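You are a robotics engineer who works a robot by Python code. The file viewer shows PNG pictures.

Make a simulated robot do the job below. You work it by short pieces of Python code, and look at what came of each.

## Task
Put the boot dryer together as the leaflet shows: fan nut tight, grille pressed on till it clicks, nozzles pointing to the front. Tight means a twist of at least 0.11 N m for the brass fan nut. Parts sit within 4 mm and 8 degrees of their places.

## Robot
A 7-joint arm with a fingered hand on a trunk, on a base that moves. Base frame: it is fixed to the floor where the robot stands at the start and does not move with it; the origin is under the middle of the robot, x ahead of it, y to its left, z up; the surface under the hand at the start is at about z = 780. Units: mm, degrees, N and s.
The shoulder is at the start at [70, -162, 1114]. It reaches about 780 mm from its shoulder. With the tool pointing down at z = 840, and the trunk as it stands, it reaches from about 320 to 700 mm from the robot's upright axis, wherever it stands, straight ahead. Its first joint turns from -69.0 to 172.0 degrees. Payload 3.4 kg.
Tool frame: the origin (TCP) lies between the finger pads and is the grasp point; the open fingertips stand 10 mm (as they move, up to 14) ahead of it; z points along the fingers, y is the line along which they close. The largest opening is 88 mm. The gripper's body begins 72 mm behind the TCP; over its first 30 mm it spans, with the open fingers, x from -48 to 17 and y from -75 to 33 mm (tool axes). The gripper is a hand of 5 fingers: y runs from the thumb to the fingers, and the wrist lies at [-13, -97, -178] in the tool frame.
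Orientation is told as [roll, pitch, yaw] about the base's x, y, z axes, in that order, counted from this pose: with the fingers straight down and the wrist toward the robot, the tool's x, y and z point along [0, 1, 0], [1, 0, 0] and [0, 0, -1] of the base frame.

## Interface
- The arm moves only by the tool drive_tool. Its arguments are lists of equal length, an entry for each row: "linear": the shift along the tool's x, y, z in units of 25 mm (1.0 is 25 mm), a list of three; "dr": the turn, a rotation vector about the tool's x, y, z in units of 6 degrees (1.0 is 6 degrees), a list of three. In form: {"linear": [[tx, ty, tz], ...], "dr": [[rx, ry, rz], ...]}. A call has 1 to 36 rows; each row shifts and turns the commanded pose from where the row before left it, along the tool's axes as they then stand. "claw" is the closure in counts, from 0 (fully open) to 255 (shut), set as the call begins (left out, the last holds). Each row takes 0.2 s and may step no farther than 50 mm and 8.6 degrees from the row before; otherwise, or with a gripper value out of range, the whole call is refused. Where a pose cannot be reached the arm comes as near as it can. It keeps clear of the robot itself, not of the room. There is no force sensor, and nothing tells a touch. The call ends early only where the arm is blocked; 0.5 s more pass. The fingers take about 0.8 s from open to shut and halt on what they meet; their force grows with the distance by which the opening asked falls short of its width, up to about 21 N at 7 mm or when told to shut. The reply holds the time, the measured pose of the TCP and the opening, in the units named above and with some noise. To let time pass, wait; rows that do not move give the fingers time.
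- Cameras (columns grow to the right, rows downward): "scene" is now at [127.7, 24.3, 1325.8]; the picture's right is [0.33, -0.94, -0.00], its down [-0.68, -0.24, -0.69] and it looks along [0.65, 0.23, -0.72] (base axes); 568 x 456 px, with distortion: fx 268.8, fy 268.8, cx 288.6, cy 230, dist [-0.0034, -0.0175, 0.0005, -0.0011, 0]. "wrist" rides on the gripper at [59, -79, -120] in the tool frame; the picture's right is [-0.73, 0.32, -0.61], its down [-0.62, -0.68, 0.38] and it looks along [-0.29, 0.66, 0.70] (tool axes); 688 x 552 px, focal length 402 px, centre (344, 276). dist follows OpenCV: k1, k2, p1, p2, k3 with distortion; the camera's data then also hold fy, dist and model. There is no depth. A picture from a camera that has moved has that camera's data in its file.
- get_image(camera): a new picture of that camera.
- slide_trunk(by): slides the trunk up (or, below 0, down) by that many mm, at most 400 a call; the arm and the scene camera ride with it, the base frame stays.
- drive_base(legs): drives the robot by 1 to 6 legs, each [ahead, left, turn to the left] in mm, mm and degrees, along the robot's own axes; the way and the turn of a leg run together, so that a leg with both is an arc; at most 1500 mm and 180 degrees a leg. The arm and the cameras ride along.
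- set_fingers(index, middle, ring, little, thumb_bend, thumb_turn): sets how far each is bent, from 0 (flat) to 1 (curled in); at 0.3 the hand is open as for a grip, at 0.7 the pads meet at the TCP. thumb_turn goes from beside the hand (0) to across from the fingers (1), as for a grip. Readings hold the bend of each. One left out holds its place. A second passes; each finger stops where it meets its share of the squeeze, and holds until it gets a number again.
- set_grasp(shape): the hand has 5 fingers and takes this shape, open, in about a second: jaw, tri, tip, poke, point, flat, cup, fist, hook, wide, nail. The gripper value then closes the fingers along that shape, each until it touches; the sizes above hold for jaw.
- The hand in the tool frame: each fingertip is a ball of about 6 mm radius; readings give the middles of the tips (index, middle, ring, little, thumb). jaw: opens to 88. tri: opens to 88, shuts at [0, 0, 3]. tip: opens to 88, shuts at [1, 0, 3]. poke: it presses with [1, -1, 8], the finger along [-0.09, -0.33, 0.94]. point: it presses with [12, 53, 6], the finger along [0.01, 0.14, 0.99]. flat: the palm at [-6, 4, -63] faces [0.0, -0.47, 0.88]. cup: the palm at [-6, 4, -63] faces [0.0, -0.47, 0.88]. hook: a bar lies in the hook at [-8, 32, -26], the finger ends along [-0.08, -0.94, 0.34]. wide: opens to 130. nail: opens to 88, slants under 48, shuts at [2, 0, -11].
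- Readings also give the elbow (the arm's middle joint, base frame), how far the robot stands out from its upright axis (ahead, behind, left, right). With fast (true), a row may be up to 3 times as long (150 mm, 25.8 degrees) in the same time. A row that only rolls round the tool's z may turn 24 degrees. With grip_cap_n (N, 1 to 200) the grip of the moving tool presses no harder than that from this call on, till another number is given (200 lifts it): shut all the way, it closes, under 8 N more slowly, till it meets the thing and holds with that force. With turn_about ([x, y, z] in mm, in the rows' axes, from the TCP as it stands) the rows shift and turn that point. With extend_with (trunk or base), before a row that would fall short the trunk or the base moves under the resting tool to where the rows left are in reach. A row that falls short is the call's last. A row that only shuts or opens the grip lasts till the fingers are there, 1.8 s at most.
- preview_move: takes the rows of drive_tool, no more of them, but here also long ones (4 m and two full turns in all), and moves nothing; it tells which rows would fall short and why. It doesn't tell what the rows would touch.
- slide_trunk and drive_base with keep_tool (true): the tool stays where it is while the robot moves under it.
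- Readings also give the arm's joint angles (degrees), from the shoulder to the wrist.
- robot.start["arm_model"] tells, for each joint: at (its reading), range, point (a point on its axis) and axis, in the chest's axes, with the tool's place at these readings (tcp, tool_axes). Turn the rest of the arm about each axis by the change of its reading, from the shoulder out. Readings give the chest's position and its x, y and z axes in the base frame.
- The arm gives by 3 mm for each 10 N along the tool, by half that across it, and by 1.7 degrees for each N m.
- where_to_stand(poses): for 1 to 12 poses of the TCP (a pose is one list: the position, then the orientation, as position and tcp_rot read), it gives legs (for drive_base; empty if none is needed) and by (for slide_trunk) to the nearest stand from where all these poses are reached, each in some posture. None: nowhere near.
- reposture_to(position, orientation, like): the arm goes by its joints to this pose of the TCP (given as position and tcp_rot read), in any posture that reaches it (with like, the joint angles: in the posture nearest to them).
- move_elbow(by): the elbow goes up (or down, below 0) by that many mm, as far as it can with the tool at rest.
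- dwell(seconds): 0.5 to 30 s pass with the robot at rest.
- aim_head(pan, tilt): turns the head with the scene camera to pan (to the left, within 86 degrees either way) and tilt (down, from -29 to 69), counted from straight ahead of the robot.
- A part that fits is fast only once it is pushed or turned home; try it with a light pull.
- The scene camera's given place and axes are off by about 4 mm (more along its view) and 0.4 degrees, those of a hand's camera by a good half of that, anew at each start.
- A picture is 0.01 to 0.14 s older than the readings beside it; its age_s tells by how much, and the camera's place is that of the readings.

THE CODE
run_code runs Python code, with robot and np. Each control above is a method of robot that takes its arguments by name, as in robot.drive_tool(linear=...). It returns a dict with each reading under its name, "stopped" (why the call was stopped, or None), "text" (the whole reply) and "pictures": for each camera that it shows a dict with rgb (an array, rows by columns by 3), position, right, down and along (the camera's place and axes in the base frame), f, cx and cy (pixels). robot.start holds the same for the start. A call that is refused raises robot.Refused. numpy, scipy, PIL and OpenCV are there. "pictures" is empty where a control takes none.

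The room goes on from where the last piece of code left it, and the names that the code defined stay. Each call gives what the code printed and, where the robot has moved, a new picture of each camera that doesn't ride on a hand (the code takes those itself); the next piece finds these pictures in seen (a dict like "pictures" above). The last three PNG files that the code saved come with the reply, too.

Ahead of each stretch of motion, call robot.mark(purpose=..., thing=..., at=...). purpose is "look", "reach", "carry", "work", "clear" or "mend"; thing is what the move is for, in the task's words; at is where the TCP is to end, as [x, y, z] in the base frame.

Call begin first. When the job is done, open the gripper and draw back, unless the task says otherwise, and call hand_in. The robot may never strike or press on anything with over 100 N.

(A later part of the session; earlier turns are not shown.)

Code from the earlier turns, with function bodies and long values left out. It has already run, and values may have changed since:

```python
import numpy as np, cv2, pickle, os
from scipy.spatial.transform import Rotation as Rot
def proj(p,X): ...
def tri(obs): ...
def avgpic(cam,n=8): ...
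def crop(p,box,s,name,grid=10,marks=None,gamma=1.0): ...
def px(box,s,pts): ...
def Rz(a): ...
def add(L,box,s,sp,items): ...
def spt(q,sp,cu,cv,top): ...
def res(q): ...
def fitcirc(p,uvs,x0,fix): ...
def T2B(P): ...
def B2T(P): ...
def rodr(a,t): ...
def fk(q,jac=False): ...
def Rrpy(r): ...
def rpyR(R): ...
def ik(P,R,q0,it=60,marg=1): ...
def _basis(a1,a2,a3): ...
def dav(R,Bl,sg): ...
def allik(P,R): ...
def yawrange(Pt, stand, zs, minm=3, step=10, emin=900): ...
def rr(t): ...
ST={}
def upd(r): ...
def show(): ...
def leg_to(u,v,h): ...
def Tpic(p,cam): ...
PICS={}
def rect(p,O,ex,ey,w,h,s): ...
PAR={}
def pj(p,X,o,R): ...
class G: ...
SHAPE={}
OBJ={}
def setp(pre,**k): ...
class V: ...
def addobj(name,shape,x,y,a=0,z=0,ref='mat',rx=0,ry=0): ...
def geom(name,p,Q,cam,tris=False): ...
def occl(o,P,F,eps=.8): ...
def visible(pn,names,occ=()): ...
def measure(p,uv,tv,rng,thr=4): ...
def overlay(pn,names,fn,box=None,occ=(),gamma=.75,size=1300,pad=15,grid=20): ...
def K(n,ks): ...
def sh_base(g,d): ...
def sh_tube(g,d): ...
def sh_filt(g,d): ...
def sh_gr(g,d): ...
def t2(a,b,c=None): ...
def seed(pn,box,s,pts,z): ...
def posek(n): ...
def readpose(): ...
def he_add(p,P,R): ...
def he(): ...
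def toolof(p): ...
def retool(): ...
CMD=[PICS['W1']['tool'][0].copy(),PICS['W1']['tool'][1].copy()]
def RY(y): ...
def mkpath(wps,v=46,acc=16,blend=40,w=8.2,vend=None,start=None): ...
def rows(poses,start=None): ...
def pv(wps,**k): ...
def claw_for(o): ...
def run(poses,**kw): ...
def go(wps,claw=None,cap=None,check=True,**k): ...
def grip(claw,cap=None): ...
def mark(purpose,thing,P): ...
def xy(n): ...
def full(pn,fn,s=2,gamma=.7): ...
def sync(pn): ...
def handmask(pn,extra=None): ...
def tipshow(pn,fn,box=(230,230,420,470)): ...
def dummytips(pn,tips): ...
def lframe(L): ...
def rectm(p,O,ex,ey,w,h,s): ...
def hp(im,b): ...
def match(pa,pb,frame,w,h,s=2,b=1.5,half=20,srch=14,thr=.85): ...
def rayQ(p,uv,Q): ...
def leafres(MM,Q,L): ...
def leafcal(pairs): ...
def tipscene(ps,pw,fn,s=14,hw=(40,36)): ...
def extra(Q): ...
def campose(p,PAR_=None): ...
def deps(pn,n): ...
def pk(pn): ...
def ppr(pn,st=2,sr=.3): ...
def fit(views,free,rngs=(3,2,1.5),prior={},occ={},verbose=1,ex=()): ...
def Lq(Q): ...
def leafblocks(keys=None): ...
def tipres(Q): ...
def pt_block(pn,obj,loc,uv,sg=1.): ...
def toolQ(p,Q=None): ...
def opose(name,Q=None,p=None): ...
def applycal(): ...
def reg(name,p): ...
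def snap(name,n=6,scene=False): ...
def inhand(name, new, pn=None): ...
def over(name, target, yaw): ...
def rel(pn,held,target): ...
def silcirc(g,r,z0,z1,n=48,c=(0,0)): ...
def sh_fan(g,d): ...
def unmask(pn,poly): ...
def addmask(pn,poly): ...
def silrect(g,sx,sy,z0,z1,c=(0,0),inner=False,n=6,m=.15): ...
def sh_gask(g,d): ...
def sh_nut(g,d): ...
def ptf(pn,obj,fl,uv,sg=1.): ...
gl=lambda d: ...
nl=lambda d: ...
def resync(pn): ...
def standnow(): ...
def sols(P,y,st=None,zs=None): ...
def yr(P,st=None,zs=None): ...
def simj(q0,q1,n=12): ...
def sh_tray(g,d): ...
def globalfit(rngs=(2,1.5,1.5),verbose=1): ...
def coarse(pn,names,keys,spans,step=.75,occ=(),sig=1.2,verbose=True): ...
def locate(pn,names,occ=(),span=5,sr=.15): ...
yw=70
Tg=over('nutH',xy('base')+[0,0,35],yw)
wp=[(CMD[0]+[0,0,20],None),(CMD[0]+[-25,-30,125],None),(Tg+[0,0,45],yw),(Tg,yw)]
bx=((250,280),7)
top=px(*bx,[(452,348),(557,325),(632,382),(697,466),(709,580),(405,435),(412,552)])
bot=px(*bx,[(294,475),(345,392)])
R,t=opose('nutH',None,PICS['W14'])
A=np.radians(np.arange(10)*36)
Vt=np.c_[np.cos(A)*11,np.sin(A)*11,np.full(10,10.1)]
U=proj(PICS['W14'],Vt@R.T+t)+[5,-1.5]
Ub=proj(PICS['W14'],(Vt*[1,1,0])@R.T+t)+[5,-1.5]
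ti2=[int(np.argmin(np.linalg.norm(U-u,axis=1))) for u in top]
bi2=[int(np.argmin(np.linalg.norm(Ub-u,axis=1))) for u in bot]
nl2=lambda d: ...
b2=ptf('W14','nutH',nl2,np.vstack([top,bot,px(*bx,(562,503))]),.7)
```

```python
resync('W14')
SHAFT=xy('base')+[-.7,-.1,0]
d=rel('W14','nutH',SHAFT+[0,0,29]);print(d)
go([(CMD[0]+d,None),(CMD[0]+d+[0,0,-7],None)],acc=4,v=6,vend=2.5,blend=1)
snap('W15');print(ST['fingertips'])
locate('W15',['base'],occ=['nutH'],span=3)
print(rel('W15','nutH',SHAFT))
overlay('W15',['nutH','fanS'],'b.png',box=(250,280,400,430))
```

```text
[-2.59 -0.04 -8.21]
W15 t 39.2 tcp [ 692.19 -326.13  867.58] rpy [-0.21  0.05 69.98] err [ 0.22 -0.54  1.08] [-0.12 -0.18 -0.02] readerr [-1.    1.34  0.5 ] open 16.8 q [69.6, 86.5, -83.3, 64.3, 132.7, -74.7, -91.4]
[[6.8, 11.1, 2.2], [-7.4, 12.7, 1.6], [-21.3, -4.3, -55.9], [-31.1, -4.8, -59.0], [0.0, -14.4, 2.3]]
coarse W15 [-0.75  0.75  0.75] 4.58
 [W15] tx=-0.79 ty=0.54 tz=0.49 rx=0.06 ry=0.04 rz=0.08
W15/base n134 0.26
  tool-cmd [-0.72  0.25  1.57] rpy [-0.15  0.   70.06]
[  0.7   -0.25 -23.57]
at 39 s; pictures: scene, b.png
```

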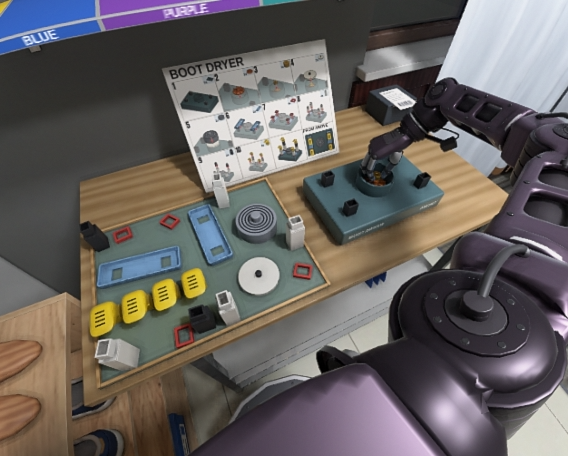

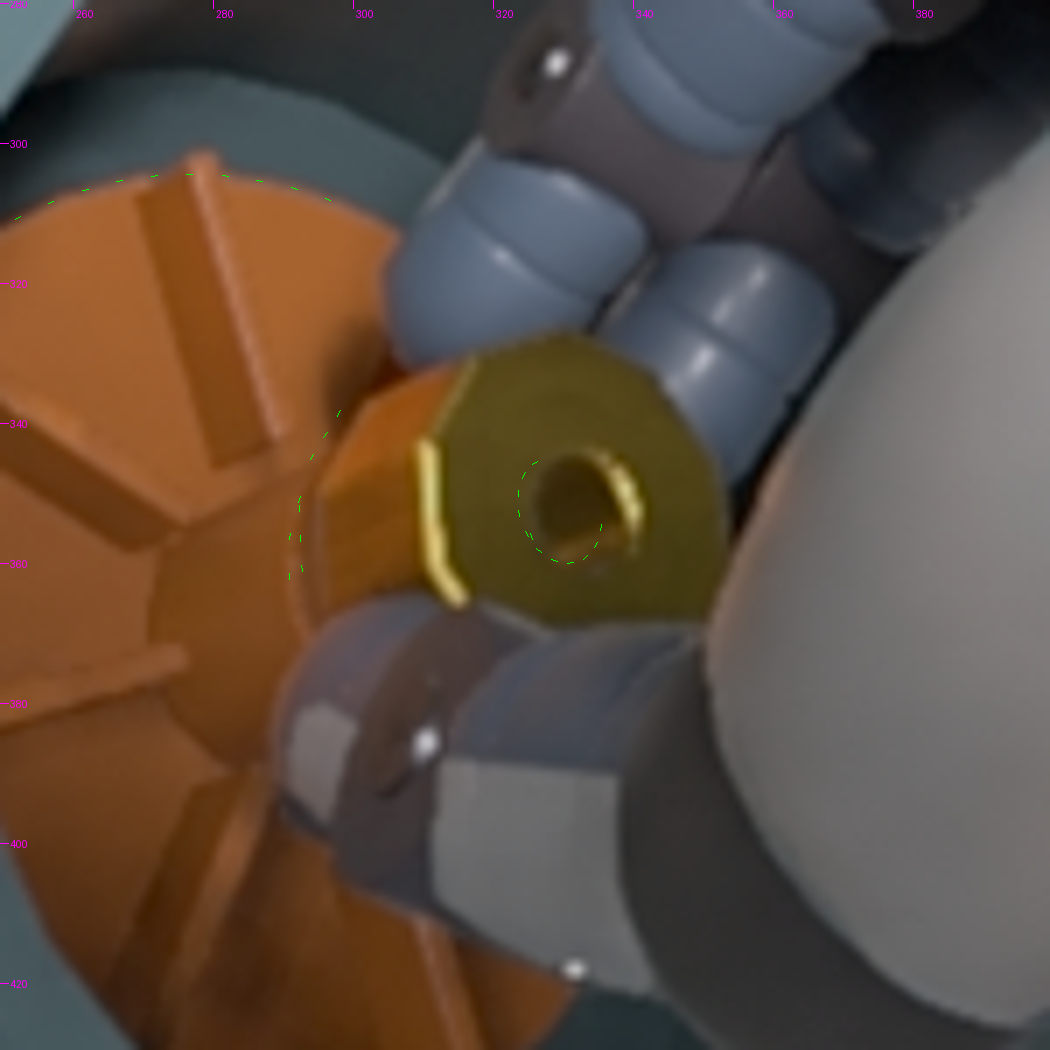

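```python
def nutpts(pn,name,top,bot,ctr,shift=(0,0),prior={},free='x y z a rx ry'):
    R,t=opose(name,None,PICS[pn]);U=proj(PICS[pn],Vt@R.T+t)+shift;Ub=proj(PICS[pn],(Vt*[1,1,0])@R.T+t)+shift
    ti=[int(np.argmin(np.linalg.norm(U-u,axis=1))) for u in top];bi=[int(np.argmin(np.linalg.norm(Ub-u,axis=1))) for u in bot]
    f=lambda d:[(d.r*np.cos(A[i]),d.r*np.sin(A[i]),d.h) for i in ti]+[(d.r*np.cos(A[i]),d.r*np.sin(A[i]),0) for i in bi]+[(0,0,d.h)]
    bb=ptf(pn,name,f,np.vstack([top]+([bot] if len(bot) else [])+[ctr]),.7)
    fit({},K(name,free),rngs=(3,3,3),ex=[bb],prior=prior);print(ti,bi,np.abs(bb[0](PAR)).max())
addobj('nutS','N',-.7,-.1,70-5.4,24.5,ref='base')
nutpts('W15','nutS',px(*bx,[(472,355),(567,326),(660,377),(718,462),(731,560),(425,442),(431,555)]),px(*bx,[(320,492),(362,400)]),px(*bx,(582,508)),prior={'nutS.x':(-.7,.5),'nutS.y':(-.1,.5),'nutS.rx':(0,2),'nutS.ry':(0,2)})
C0=xy('nutS');Ptrue=PICS['W15']['tool'][0];print(C0,Ptrue,CMD[0])
def yawof(R): return rpyR(R)[2]
def screw(c,y1,dz,step=8.4,**kw):
    P0=CMD[0].copy();y0=yawof(CMD[1]);n=int(np.ceil(abs(y1-y0)/step))+1
    w=np.ones(n);w[0]=w[-1]=.5;f=np.cumsum(w)/w.sum();ps=[]
    for k in f:
        a=(y1-y0)*k;P=np.r_[c[:2],0]+Rz(a)@(P0-np.r_[c[:2],0])+[0,0,dz*k];ps.append((P,Rz(a)@CMD[1]))
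    return run(ps,**kw)
AX=C0-(Ptrue-CMD[0])*[.5,.5,0]
mark('work','fan nut',CMD[0])
screw(AX,-45,-1.2)
snap('W16');print(ST['fingertips'])
locate('W16',['base'],occ=['nutH'],span=3)
overlay('W16',['nutH','fanS'],'b.png',box=(250,280,400,430))
```

```text
[nutS] x=-0.31(0.4) y=-0.09(0.3) z=24.73(0.6) a=66.56(0.7) rx=-1.40(0.9) ry=0.72(0.9)

[2, 1, 0, 9, 8, 3, 4] [3, 2] 1.886878858770404
[ 693.84 -326.64  860.2 ] [ 691.25 -325.34  868.07] [ 691.97 -325.59  866.5 ]
W16 t 42.7 tcp [ 696.35 -324.39  867.91] rpy [  0.17   0.11 -44.95] err [0.13 0.84 2.61] [ 0.2  -0.04  0.05] readerr [0.78 2.11 2.2 ] open 16.0 q [59.4, 95.7, -76.6, 110.4, 48.0, -65.3, 85.8]
[[7.4, 9.8, 3.2], [-7.4, 12.7, 1.6], [-21.3, -4.3, -55.9], [-31.1, -4.8, -59.0], [0.0, -14.4, 2.3]]
coarse W16 [0.75 0.75 0.  ] 4.74
 [W16] tx=0.43 ty=0.47 tz=-0.03 rx=0.07 ry=-0.01 rz=0.00
W16/base n93 0.27
  tool-cmd [0.58 1.46 2.47] rpy [  0.22   0.15 -44.95]
at 43 s; pictures: scene, b.png
```

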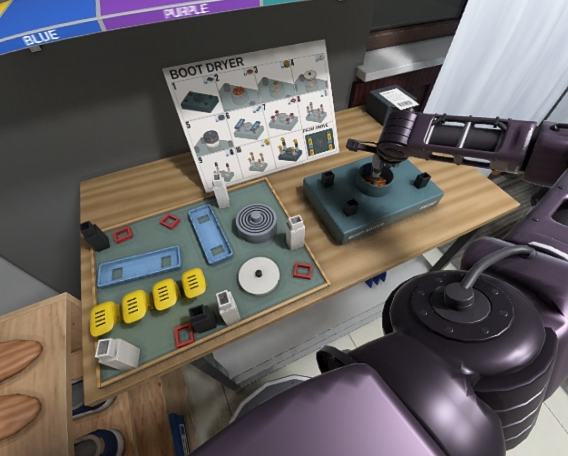

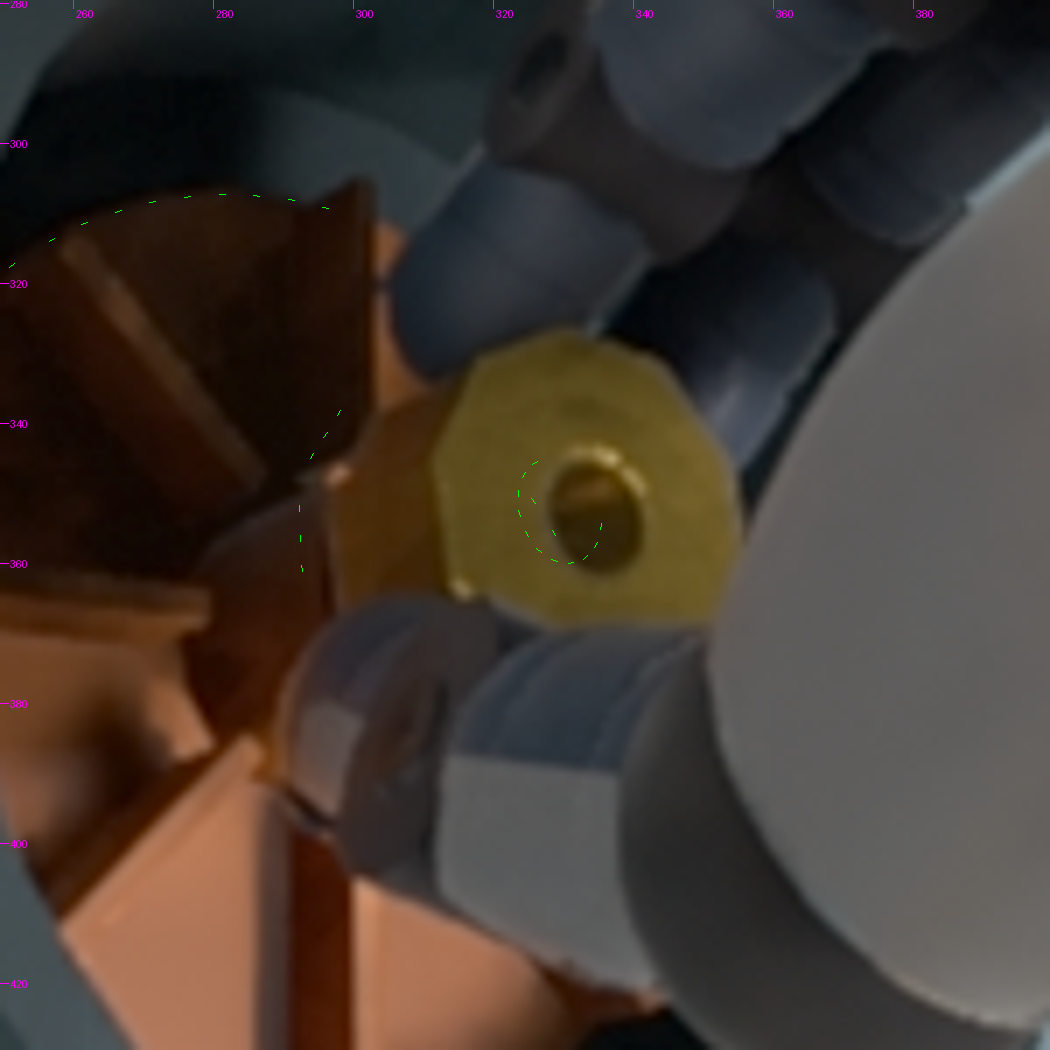

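```python
setp('nutS',a=PAR['nutS.a']-115)
NP={'nutS.x':(-.3,.4),'nutS.y':(-.1,.4),'nutS.rx':(0,1.5),'nutS.ry':(0,1.5)}
nutpts('W16','nutS',px(*bx,[(479,355),(570,325),(663,365),(722,455),(745,545),(433,457),(445,570)]),px(*bx,[(327,492)]),px(*bx,(594,513)),prior=NP)
run([(CMD[0]+[0,0,2.5],CMD[1]),(CMD[0]+[0,0,4.8],CMD[1])])
snap('W17');print(ST['fingertips'])
locate('W17',['base'],occ=['nutH'],span=3)
overlay('W17',['nutS','fanS'],'b.png',box=(250,280,400,430))
```

```text
[nutS] x=0.40 y=-0.17(0.4) z=24.13(0.5) a=-45.48(0.7) rx=0.33(0.8) ry=-0.09(0.9)

[2, 1, 0, 9, 8, 3, 4] [3] 2.4427540001323678
W17 t 43.6 tcp [ 696.68 -323.53  868.76] rpy [  0.2    0.2  -44.86] err [ 0.46  1.7  -1.34] [ 0.28 -0.    0.14] readerr [-0.3   1.03 -0.6 ] open 14.9 q [59.5, 95.9, -76.3, 110.7, 48.2, -65.7, 85.6]
[[6.8, 10.9, 3.3], [-8.4, 12.5, 2.8], [-21.3, -4.3, -55.9], [-31.1, -4.8, -59.0], [0.0, -14.4, 2.3]]
coarse W17 [0.   0.   0.75] 4.94
 [W17] tx=0.15 ty=-0.17 tz=0.60 rx=0.03 ry=0.02 rz=-0.05
W17/base n98 0.28
  tool-cmd [ 0.49  1.59 -0.8 ] rpy [  0.21   0.23 -44.91]
at 44 s; pictures: scene, b.png
```

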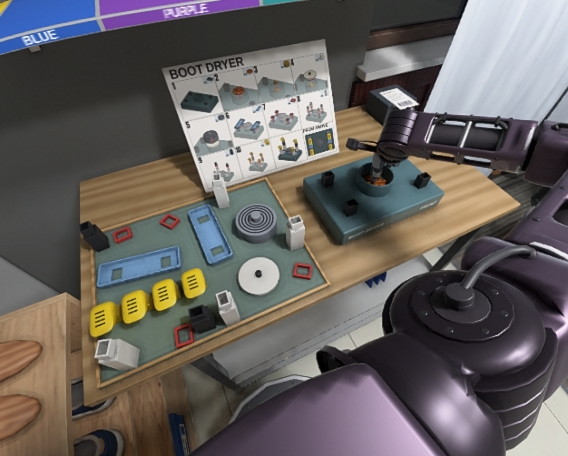

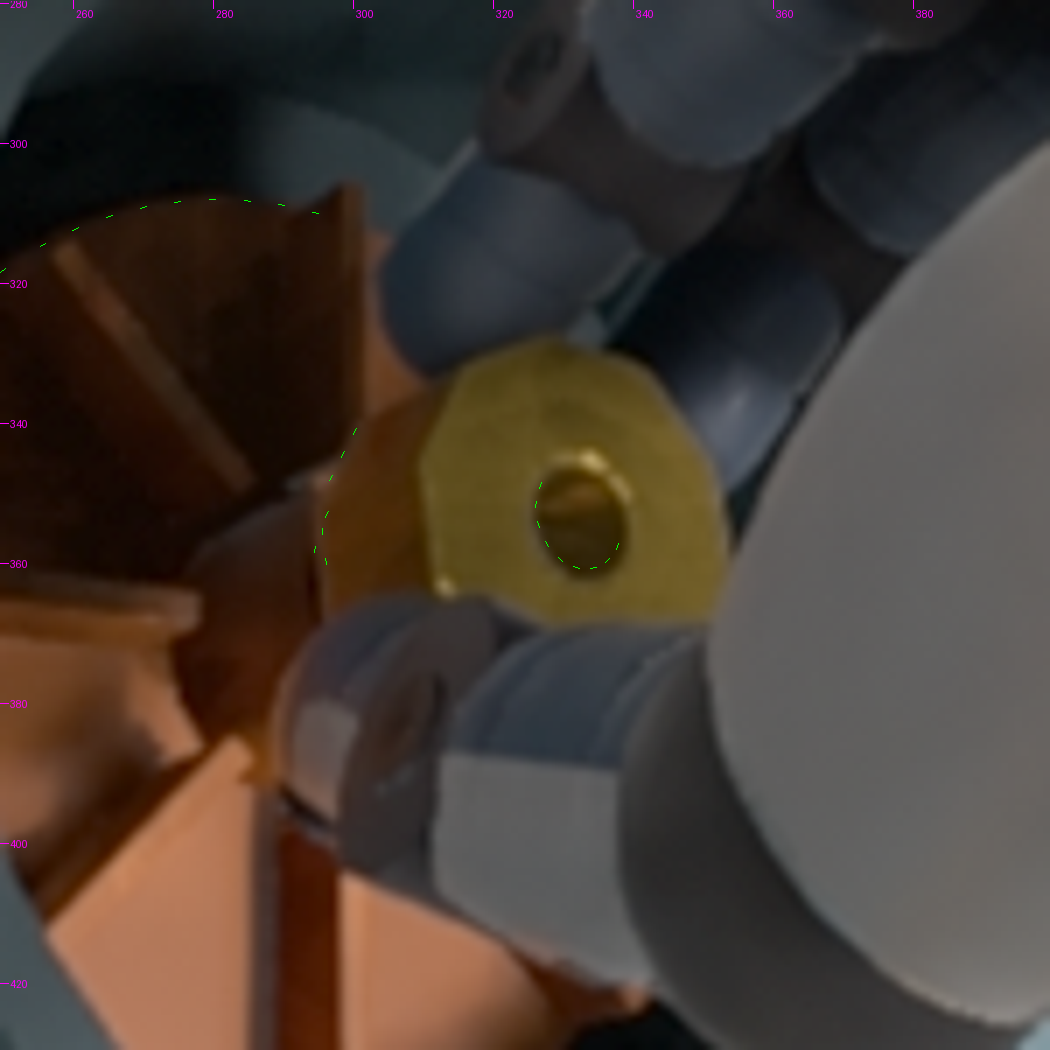

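```python
def roll(y1,step=20,**kw):
    y0=yawof(CMD[1]);n=int(np.ceil(abs(y1-y0)/step))+1;w=np.ones(n);w[0]=w[-1]=.5;f=np.cumsum(w)/w.sum()
    li=[[0,0,0]]*n;a=-(y1-y0)*w/w.sum();dr=[[0,0,round(float(x)/6,5)] for x in a]
    r=upd(robot.drive_tool(linear=li,dr=dr,**kw));CMD[1]=CMD[1]@Rz(a.sum());return r
def sh_nut(g,d):
    g.cyl(d.r*.95,0,d.h,ri=d.ri,n=20,sil=0,bot=False,top=False)
    A=np.radians(np.arange(11)*36);U=np.c_[np.cos(A),np.sin(A)]*d.r
    for i in range(10): g.line(np.r_[U[i],d.h],np.r_[U[i+1],d.h],4,.2)
SHAPE['N2']=sh_nut;setp('N2',r=10.9,h=10.1,ri=3.1);OBJ['nutS']['shape']='N2'
NUTWIN=[(305,322),(345,322),(358,345),(352,362),(308,362)]
def nutlook(pn,da=0,fn=None):
    snap(pn);locate(pn,['base'],span=2.5)
    unmask(pn,NUTWIN);setp('nutS',a=PAR['nutS.a']+da,x=0,y=-.1,rx=0,ry=0)
    coarse(pn,['nutS'],K('nutS','z a'),[2,18],step=[.25,2],verbose=False)
    fit({pn:['nutS']},K('nutS','x y z a'),rngs=(2,1.5),prior={'nutS.x':(0,.15),'nutS.y':(-.1,.15)})
    if fn:overlay(pn,['nutS'],fn,box=(270,290,390,410),size=800)
nutlook('W17b')
CS=xy('base')+[-.1,-.9,0]
def stroke(y0=76,y1=-47,cap=12,zt=None,step=16):
    z=PAR['base.z']+PAR['nutS.z']+5+2.6 if zt is None else zt
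    grip(claw_for(31))
    P=np.r_[CS[:2],z]
    if np.linalg.norm(P-CMD[0])>.5:
        # shift on the way with the first part of the back turn
        run([(P,Rz(8)@CMD[1])]) if False else None
    y=yawof(CMD[1]);n=int(np.ceil((y0-y)/22))+2;w=np.ones(n);w[0]=w[-1]=.35;a=(y0-y)*w/w.sum();a[0]=min(a[0],8);a[1:-1]=(y0-y-a[0]-a[-1])/(n-2)
    li=[list(map(float,CMD[1].T@(P-CMD[0])/25))]+[[0,0,0]]*(n-1);dr=[[0,0,float(-x/6)] for x in a]
    upd(robot.drive_tool(linear=li,dr=dr));CMD[0]=P;CMD[1]=CMD[1]@Rz(-a.sum())
    grip(255,cap=cap);print('grip',ST['opening'],ST['fingertips'][0],ST['fingertips'][1],ST['fingertips'][4])
    roll(y1,step)
stroke();nutlook('W18',-123,'a.png')
stroke();nutlook('W19',-123,'b.png')
```

```text
W17b t 43.6 tcp [ 696.68 -323.53  868.76] rpy [  0.2    0.2  -44.86] err [ 0.46  1.7  -1.34] [ 0.28 -0.    0.14] readerr [-0.3   1.03 -0.6 ] open 14.9 q [59.5, 95.9, -76.3, 110.7, 48.2, -65.7, 85.6]
coarse W17b [-0.25 -0.25  0.5 ] 4.87
 [W17b] tx=0.15 ty=-0.16 tz=0.60 rx=0.03 ry=0.02 rz=-0.05
W17b/base n98 0.26
  tool-cmd [ 0.49  1.59 -0.8 ] rpy [  0.21   0.23 -44.91]
 [nutS] x=0.07 y=-0.02 z=24.46 a=-46.33(2.8)
W17b/nutS n43 0.34
grip 15.6 [6.9, 14.5, 3.0] [-7.4, 10.8, 3.7] [0.6, -14.5, 1.9]
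W18 t 52.2 tcp [ 694.59 -326.68  866.52] rpy [  0.09  -0.27 -46.68] err [ 0.53  0.77 -1.02] [-0.14 -0.25  0.32] readerr [-0.26  1.7  -1.23] open 15.8 q [59.6, 96.0, -77.1, 111.1, 47.1, -66.7, 88.0]
coarse W18 [-1.   -0.25  0.5 ] 5.15
 [W18] tx=-0.68(0.3) ty=-0.40 tz=0.50 rx=0.06 ry=0.01 rz=-0.16
W18/base n82 0.27
  tool-cmd [-0.44  0.47 -0.62] rpy [  0.13  -0.22 -46.84]
 [nutS] x=-0.04 y=-0.06 z=24.08 a=-160.90(3.6)
W18/nutS n45 0.37
grip 16.1 [6.6, 12.9, 2.8] [-7.2, 12.1, 2.5] [0.5, -14.1, 2.5]
W19 t 60.9 tcp [ 694.63 -326.8   866.03] rpy [  0.14  -0.25 -46.71] err [ 0.58  0.65 -1.12] [-0.09 -0.27  0.29] readerr [-0.77 -0.03 -0.55] open 15.4 q [52.9, 96.3, -70.6, 111.1, 47.8, -66.1, 88.3]
coarse W19 [-1.   -0.25  0.5 ] 5.11
 [W19] tx=-0.67(0.3) ty=-0.29 tz=0.47 rx=0.05 ry=0.00 rz=-0.16
W19/base n79 0.27
  tool-cmd [-0.37  0.43 -0.74] rpy [  0.17  -0.21 -46.87]
 [nutS] x=-0.08 y=-0.08 z=23.80 a=-273.85(3.1)
W19/nutS n42 0.29
at 61 s; pictures: scene, a.png, b.png
```

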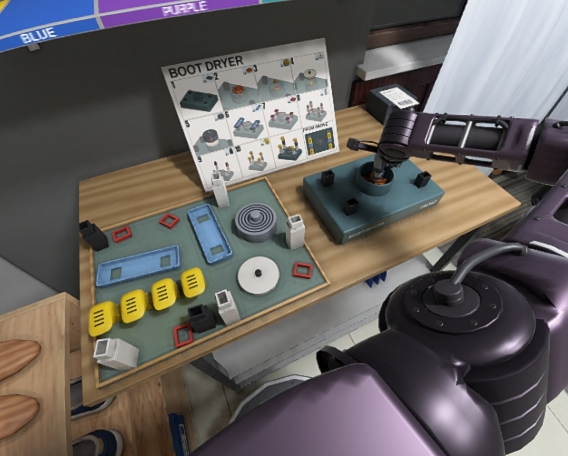

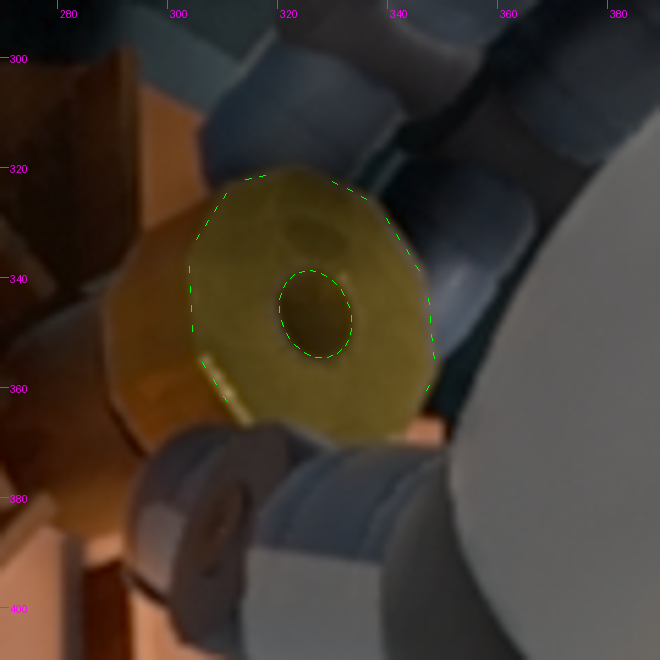

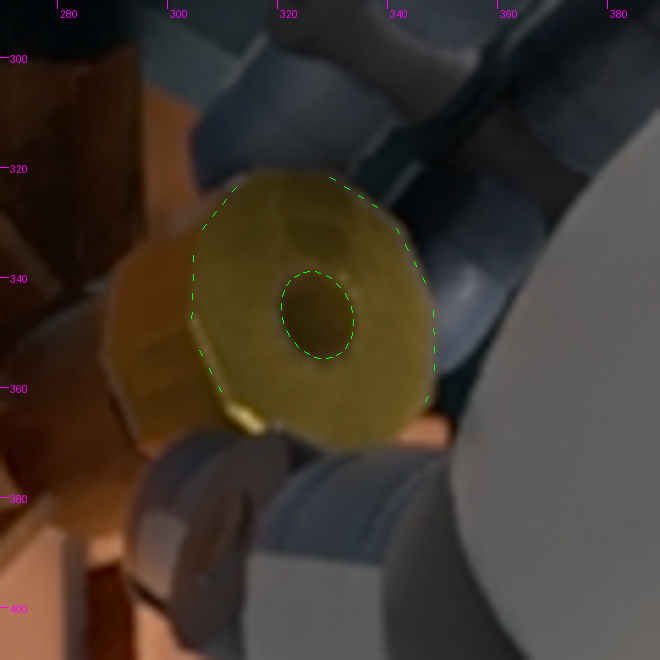

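```python
import io,contextlib
def quiet(f,*a,**k):
    with contextlib.redirect_stdout(io.StringIO()) as s: r=f(*a,**k)
    t=s.getvalue()
    if 'STOPPED' in t: print(t)
    return r
NL=[]
for i in range(20,28):
    z0,a0=PAR['nutS.z'],PAR['nutS.a']
    quiet(stroke,step=20);quiet(nutlook,'W%d'%i,-114,'a.png')
    p=PICS['W%d'%i]
    print(i,ST['time'],'z %.2f dz %.2f da %.1f'%(PAR['nutS.z'],PAR['nutS.z']-z0,PAR['nutS.a']-a0),p['tool'][0]-CMD[0],rpyR(p['tool'][1]),ST['opening'],ST['joint angles'],ST['stopped'])
    NL.append(PAR['nutS.z'])
    if ST['stopped'] or (len(NL)>2 and NL[-3]-NL[-1]<.2):break
```

```text
20 68.2 z 23.54 dz -0.27 da -126.8 [ 0.1   0.99 -0.26] [  0.13  -0.16 -47.11] 14.6 [56.8, 95.9, -74.4, 110.9, 47.4, -66.5, 88.3] None
21 76.1 z 23.17 dz -0.37 da -112.0 [-0.01  0.48 -1.14] [  0.02  -0.1  -47.06] 10.8 [58.2, 95.7, -75.6, 110.7, 47.5, -66.8, 87.9] None
22 83.3 z 22.84 dz -0.33 da -109.3 [-0.02  0.99 -1.02] [  0.25  -0.4  -46.86] 10.8 [54.8, 95.9, -73.0, 110.9, 47.0, -66.0, 88.7] None
23 90.6 z 22.53 dz -0.31 da -115.3 [-0.1   0.73 -0.74] [  0.4   0.  -47.1] 13.7 [51.9, 96.1, -70.0, 110.7, 47.8, -65.8, 88.6] None
24 98.0 z 22.11 dz -0.42 da -119.6 [-0.84 -0.21 -1.07] [  0.22   0.05 -47.41] 12.7 [56.2, 95.8, -74.2, 110.5, 47.5, -66.3, 88.5] None
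25 105.3 z 21.90 dz -0.21 da -127.4 [ 0.3   0.75 -0.61] [  0.17   0.06 -47.16] 12.9 [54.0, 95.9, -71.6, 110.7, 47.9, -66.4, 88.3] None
26 113.0 z 21.59 dz -0.31 da -106.6 [-0.16  0.45  0.69] [  0.19  -0.39 -46.9 ] 10.4 [47.9, 96.1, -67.1, 110.8, 46.9, -65.1, 89.6] None
27 120.9 z 21.26 dz -0.33 da -109.9 [0.6  1.03 0.55] [  0.12  -0.25 -47.15] 12.0 [46.8, 96.1, -65.5, 110.8, 47.6, -65.7, 89.3] None
at 121 s; pictures: scene, a.png
```

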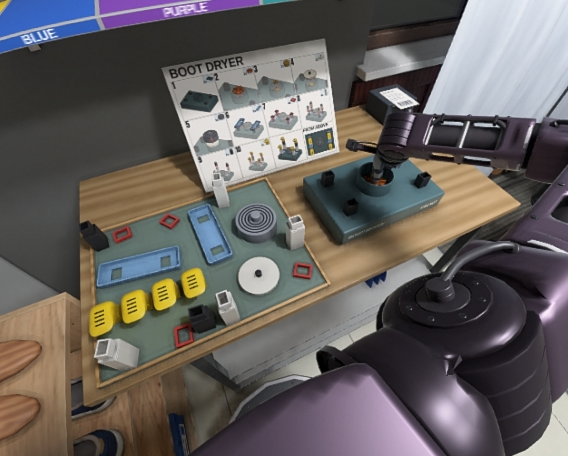

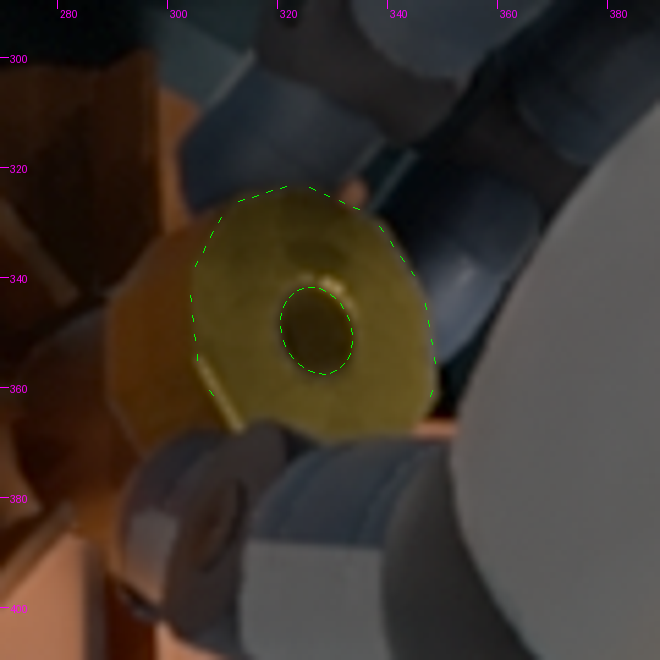

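```python
for i in range(28,33):
    z0,a0=PAR['nutS.z'],PAR['nutS.a']
    quiet(stroke,step=20);quiet(nutlook,'W%d'%i,-114,'a.png')
    p=PICS['W%d'%i]
    print(i,ST['time'],'z %.2f dz %.2f da %.1f'%(PAR['nutS.z'],PAR['nutS.z']-z0,PAR['nutS.a']-a0),p['tool'][0]-CMD[0],rpyR(p['tool'][1]),ST['opening'],ST['joint angles'],ST['stopped'])
    NL.append(PAR['nutS.z'])
    if ST['stopped'] or NL[-2]-NL[-1]<.15 or NL[-1]<19.9:break
overlay('W%d'%i,['nutS','fanS'],'a.png',box=(240,280,400,430),gamma=.55)
```

```text
28 128.2 z 20.92 dz -0.34 da -115.2 [-0.17 -0.24  1.13] [  0.15  -0.1  -46.95] 10.6 [51.3, 96.0, -69.9, 110.6, 47.4, -65.5, 88.8] None
29 136.9 z 20.84 dz -0.08 da -116.9 [-1.5  -2.9   0.46] [ -0.21  -0.71 -47.08] 11.0 [51.1, 96.0, -70.2, 110.8, 46.3, -65.7, 89.5] None
at 137 s; pictures: scene, a.png
```

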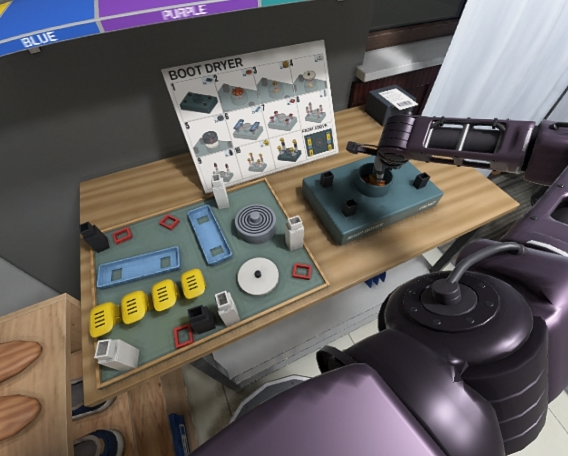

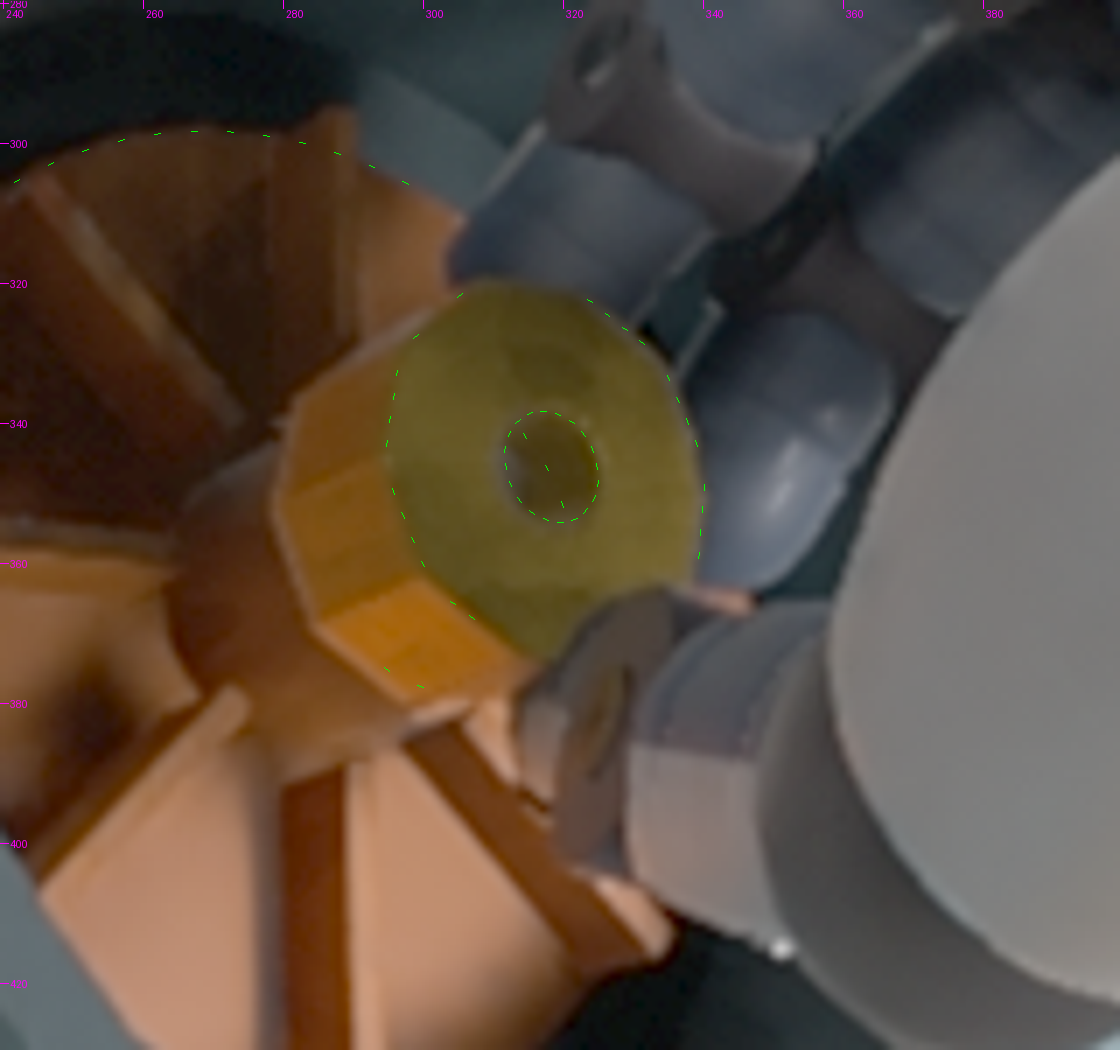

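```python
print(ST['fingertips'],ST['bend'])
grip(claw_for(33),cap=200)
y=yawof(CMD[1]);roll(20,20)
nutlook('W30',0,'a.png');print(ST['fingertips'])
fit({'W30':['fanS']},K('fanS','x y z'),rngs=(2,1.5),occ={'W30':['base','nutS']})
overlay('W30',['nutS','fanS'],'a.png',box=(240,280,400,430),gamma=.55)
```

```text
[[7.6, 12.2, 2.8], [-7.2, 6.0, 0.5], [-20.9, -3.6, -54.5], [-31.0, -5.4, -58.6], [-7.1, -8.7, 0.9]] [0.65, 0.71, 1.0, 1.0, 0.65, 1.0]
W30 t 139.8 tcp [ 694.65 -327.16  866.52] rpy [-0.05 -0.39 19.78] err [0.6  0.29 2.53] [ 0.09 -0.38 -0.22] readerr [-1.18 -0.45  2.01] open 33.3 q [52.4, 101.0, -75.1, 92.7, 114.9, -33.0, -29.8]
coarse W30 [-1.75 -1.    0.5 ] 5.01
 [W30] tx=-1.71 ty=-0.44 tz=0.31 rx=-0.06 ry=0.02 rz=-0.13
W30/base n185 0.22
  tool-cmd [-1.21 -0.5   2.84] rpy [-0.1  -0.35 19.65]
 [nutS] x=0.02 y=-0.01 z=20.69 a=-1436.28(3.1)
W30/nutS n46 0.28
[[7.2, 23.0, 3.3], [-6.8, 23.0, 3.6], [-20.6, -6.2, -46.3], [-30.7, -6.8, -51.9], [0.2, -23.2, 3.0]]
 [fanS] x=-2.11(0.4) y=-0.14 z=2.18(0.5)
W30/fanS n18 0.19
at 140 s; pictures: scene, a.png
```

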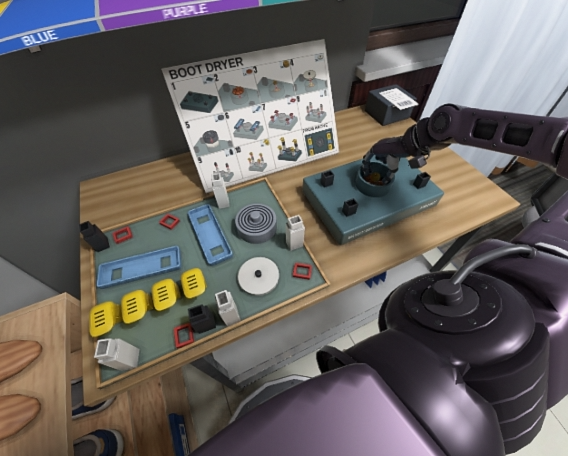

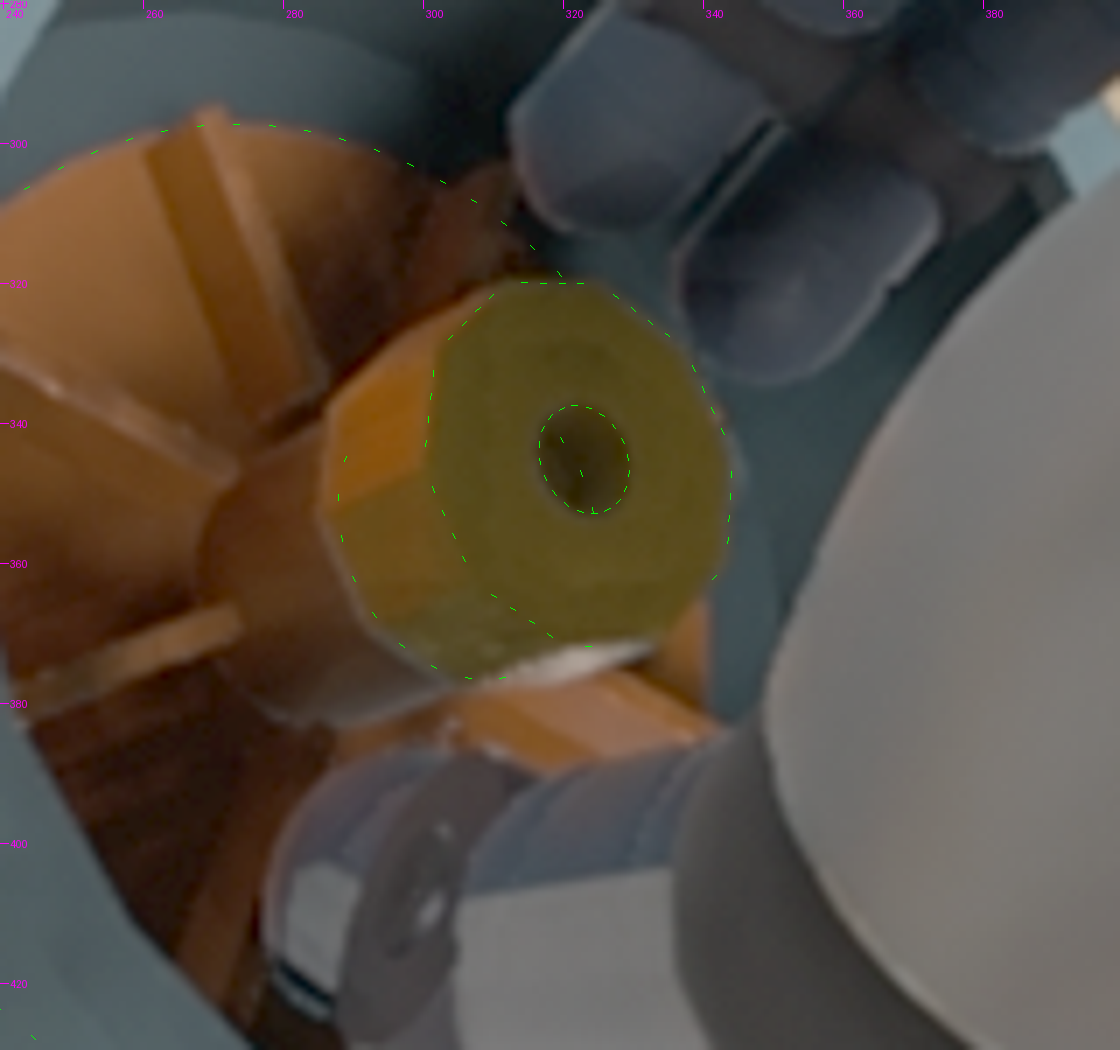

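```python
OBJ['nutS']['shape']='N'
def sh_nut_all(g,d):
    g.cyl(d.r*.93,0,d.h,ri=d.ri,n=20,sil=0,bot=False,top=False)
    A=np.radians(np.arange(11)*36);U=np.c_[np.cos(A),np.sin(A)]*d.r
    for i in range(10):
        mid=(U[i]+U[i+1])/2;f=mid/np.linalg.norm(mid)@(g.cam[:2]-mid);z=d.h-d.h/(1+np.exp(-np.clip(f/2,-30,30)))
        g.line(np.r_[U[i],z],np.r_[U[i+1],z],8,.12)
SHAPE['N']=sh_nut_all
def nutang(pn,fn=None,win=[(278,330),(305,316),(345,316),(352,345),(345,366),(300,382),(280,365)]):
    if win:unmask(pn,win)
    coarse(pn,['nutS'],K('nutS','a'),[18],step=[1],verbose=False)
    fit({pn:['nutS']},K('nutS','x y z a'),rngs=(2,1.5,1.5),prior={'nutS.x':(0,.2),'nutS.y':(-.1,.2)})
    if fn:overlay(pn,['nutS'],fn,box=(260,290,390,420),gamma=.55,size=900)
nutang('W30','a.png')
LOG=[]
run([(CMD[0]+[.8,.4,-2.2],CMD[1])])
grip(255,cap=200);print(ST['opening'],ST['fingertips'])
snap('W31');locate('W31',['base'],span=2.5);nutang('W31',win=[(280,335),(305,322),(345,322),(350,360),(300,362),(282,362)])
roll(-2,6)
snap('W32');print(ST['fingertips']);locate('W32',['base'],span=3.5);nutang('W32','b.png',win=[(280,335),(305,322),(345,322),(345,358),(300,362),(282,362)])
```

```text
[nutS] x=-0.12 y=0.19 z=20.43 a=-1437.51(1.5)
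W30/nutS n98 0.43
15.1 [[6.6, 11.8, 2.8], [-7.7, 9.4, 2.5], [-20.6, -6.4, -48.2], [-30.4, -6.3, -53.6], [-0.2, -16.0, 2.2]]
W31 t 142.1 tcp [ 696.68 -326.54  863.93] rpy [-0.18 -0.08 19.88] err [1.83 0.51 2.14] [-0.15 -0.14 -0.12] readerr [0.09 2.26 0.21] open 15.1 q [52.0, 100.3, -74.9, 92.3, 114.2, -33.0, -29.5]
coarse W31 [-1.   -0.25 -1.  ] 4.96
 [W31] tx=-1.08 ty=0.25 tz=-0.98 rx=-0.06 ry=0.03 rz=-0.08
W31/base n176 0.26
  tool-cmd [0.65 0.5  1.16] rpy [-0.24 -0.03 19.8 ]
 [nutS] x=-0.01 y=0.21 z=20.47 a=-1438.31(1.7)
W31/nutS n59 0.23
W32 t 143.6 tcp [ 695.46 -328.29  862.42] rpy [-0.15  0.13 -1.98] err [ 0.6  -1.24  0.63] [-0.15  0.13  0.02] readerr [ 0.03 -0.61  0.81] open 11.8 q [44.2, 102.8, -69.5, 102.0, 77.6, -29.1, 25.1]
[[8.0, 11.1, 2.6], [-11.2, 5.4, 0.8], [-21.6, -3.5, -54.6], [-31.0, -4.4, -58.6], [-3.4, -13.2, 1.9]]
coarse W32 [-0.5   1.    0.25] 4.91
 [W32] tx=-0.89 ty=0.81 tz=0.53 rx=0.02 ry=-0.02 rz=0.07
W32/base n126 0.29
  tool-cmd [-0.17 -0.3   1.17] rpy [-0.13  0.1  -1.91]
 [nutS] x=0.05 y=0.16 z=20.10(0.3) a=-1436.04(1.5)
W32/nutS n57 0.25
at 144 s; pictures: scene, a.png, b.png
```

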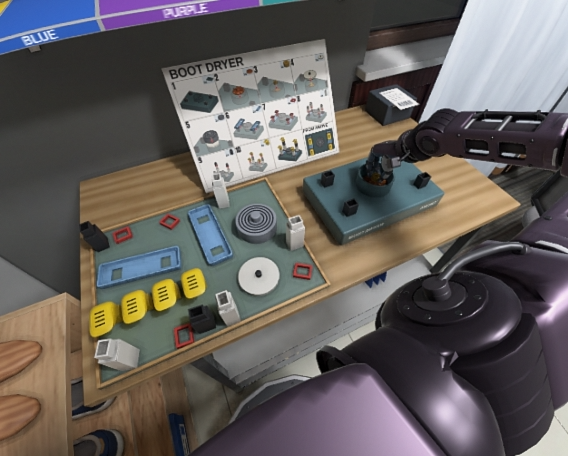

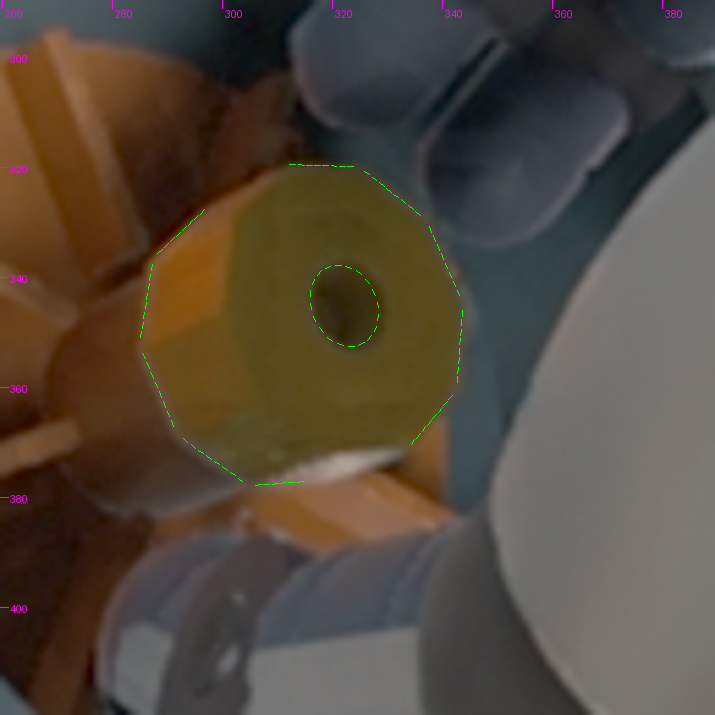

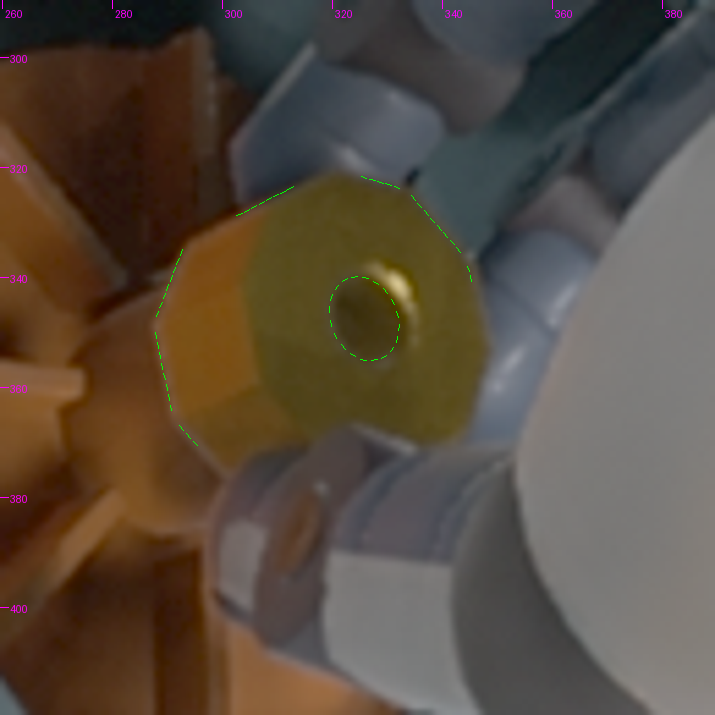

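```python
roll(-22,6)
snap('W33');print(ST['fingertips'],ST['bend']);locate('W33',['base'],span=4.5);nutang('W33','a.png',win=[(275,335),(300,320),(340,320),(342,355),(300,364),(278,362)])
```

```text
W33 t 145.2 tcp [ 694.2  -330.27  862.16] rpy [ -0.5   -0.08 -22.17] err [-0.65 -3.22  0.38] [-0.49  0.11 -0.17] readerr [-0.55 -5.61 -0.39] open 10.1 q [46.3, 101.2, -69.5, 107.8, 54.2, -42.9, 63.0]
[[5.8, 11.8, 2.4], [-6.8, 4.7, 1.7], [-21.6, -3.5, -54.6], [-31.0, -4.4, -58.6], [-3.9, -12.7, 0.4]] [0.65, 0.71, 1.0, 1.0, 0.62, 1.0]
coarse W33 [ 0.   -0.75  0.  ] 5.32
 [W33] tx=-0.41 ty=-0.59 tz=0.28 rx=-0.03 ry=-0.07 rz=0.07
W33/base n177 0.21
  tool-cmd [-0.82 -3.81  0.76] rpy [ -0.5   -0.16 -22.1 ]
 [nutS] x=0.10 y=0.13 z=20.57(0.3) a=-1433.68(2.3)
W33/nutS n66 0.60
at 145 s; pictures: scene, a.png
```

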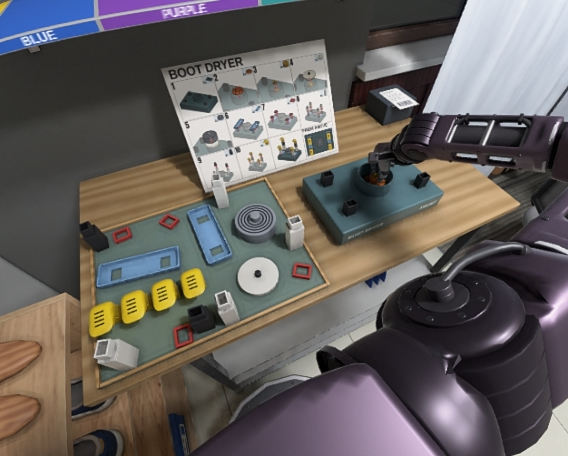

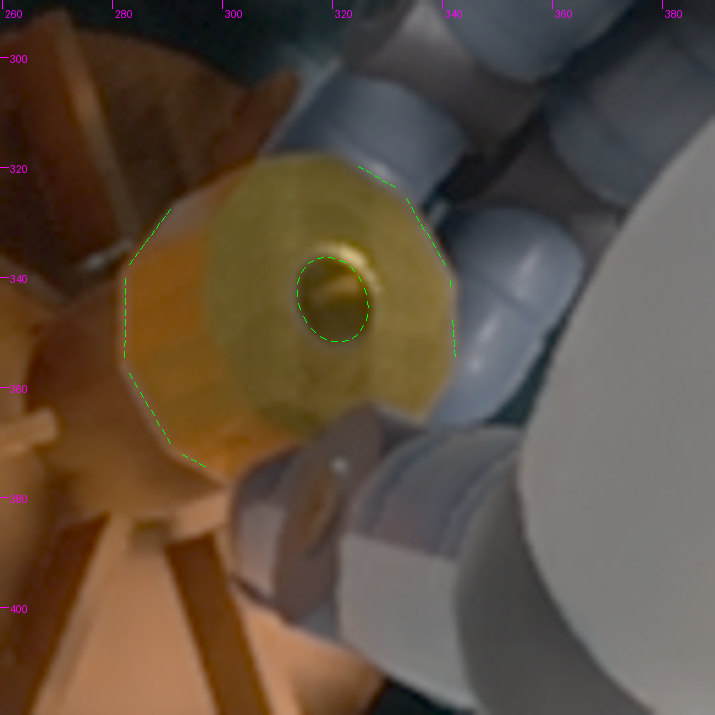

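```python
roll(-38,6)
snap('W34');print(ST['fingertips'],ST['bend']);locate('W34',['base'],span=4.5);nutang('W34','a.png',win=[(275,335),(300,320),(335,320),(338,352),(300,364),(278,362)])
mark('clear','fan nut',CMD[0]+[0,0,50])
grip(claw_for(32))
snap('W35');print(ST['fingertips']);locate('W35',['base'],span=4.5);nutang('W35','b.png')
print(PICS['W34']['tool'][0]-PICS['W35']['tool'][0],np.degrees(Rot.from_matrix(PICS['W34']['tool'][1]@PICS['W35']['tool'][1].T).as_rotvec()))
```

```text
W34 t 146.5 tcp [ 692.45 -333.6   862.7 ] rpy [ -0.25  -0.3  -38.59] err [-2.4  -6.55  0.92] [-0.38 -0.08 -0.6 ] readerr [-2.95 -5.35  0.41] open 7.5 q [47.3, 98.4, -68.3, 110.3, 47.9, -57.4, 81.9]
[[9.8, 11.1, 3.1], [-7.5, 0.4, -0.1], [-21.6, -3.5, -54.6], [-31.0, -4.4, -58.6], [-3.0, -10.4, 1.2]] [0.66, 0.73, 1.0, 1.0, 0.63, 1.0]
coarse W34 [-0.75  0.   -0.75] 5.18
 [W34] tx=-1.07 ty=0.05 tz=-0.27 rx=0.00 ry=-0.07 rz=-0.07
W34/base n105 0.27
  tool-cmd [-3.44 -6.52  0.67] rpy [ -0.2   -0.35 -38.66]
 [nutS] x=0.11 y=0.06 z=21.06 a=-1442.87(2.0)
W34/nutS n57 0.50
W35 t 148.1 tcp [ 696.2  -324.41  864.05] rpy [  0.15  -0.41 -38.04] err [1.34 2.64 2.27] [-0.14 -0.41 -0.04] readerr [1.34 3.19 1.81] open 33.3 q [47.5, 97.9, -68.0, 110.4, 48.0, -57.3, 81.9]
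[[7.5, 21.5, 3.0], [-7.5, 20.8, 2.0], [-21.2, -5.6, -46.5], [-31.2, -5.3, -52.4], [-0.2, -23.1, 1.8]]
coarse W35 [-0.75  0.75  0.75] 4.87
 [W35] tx=-0.31 ty=0.59 tz=0.28 rx=0.01 ry=-0.02 rz=-0.07
W35/base n106 0.20
  tool-cmd [0.96 3.22 2.54] rpy [  0.17  -0.42 -38.11]
 [nutS] x=0.02 y=0.01 z=20.98 a=-1438.41(1.6)
W35/nutS n64 0.27
[-4.41 -9.74 -1.87] [-0.24  0.29 -0.56]
at 148 s; pictures: scene, a.png, b.png
```

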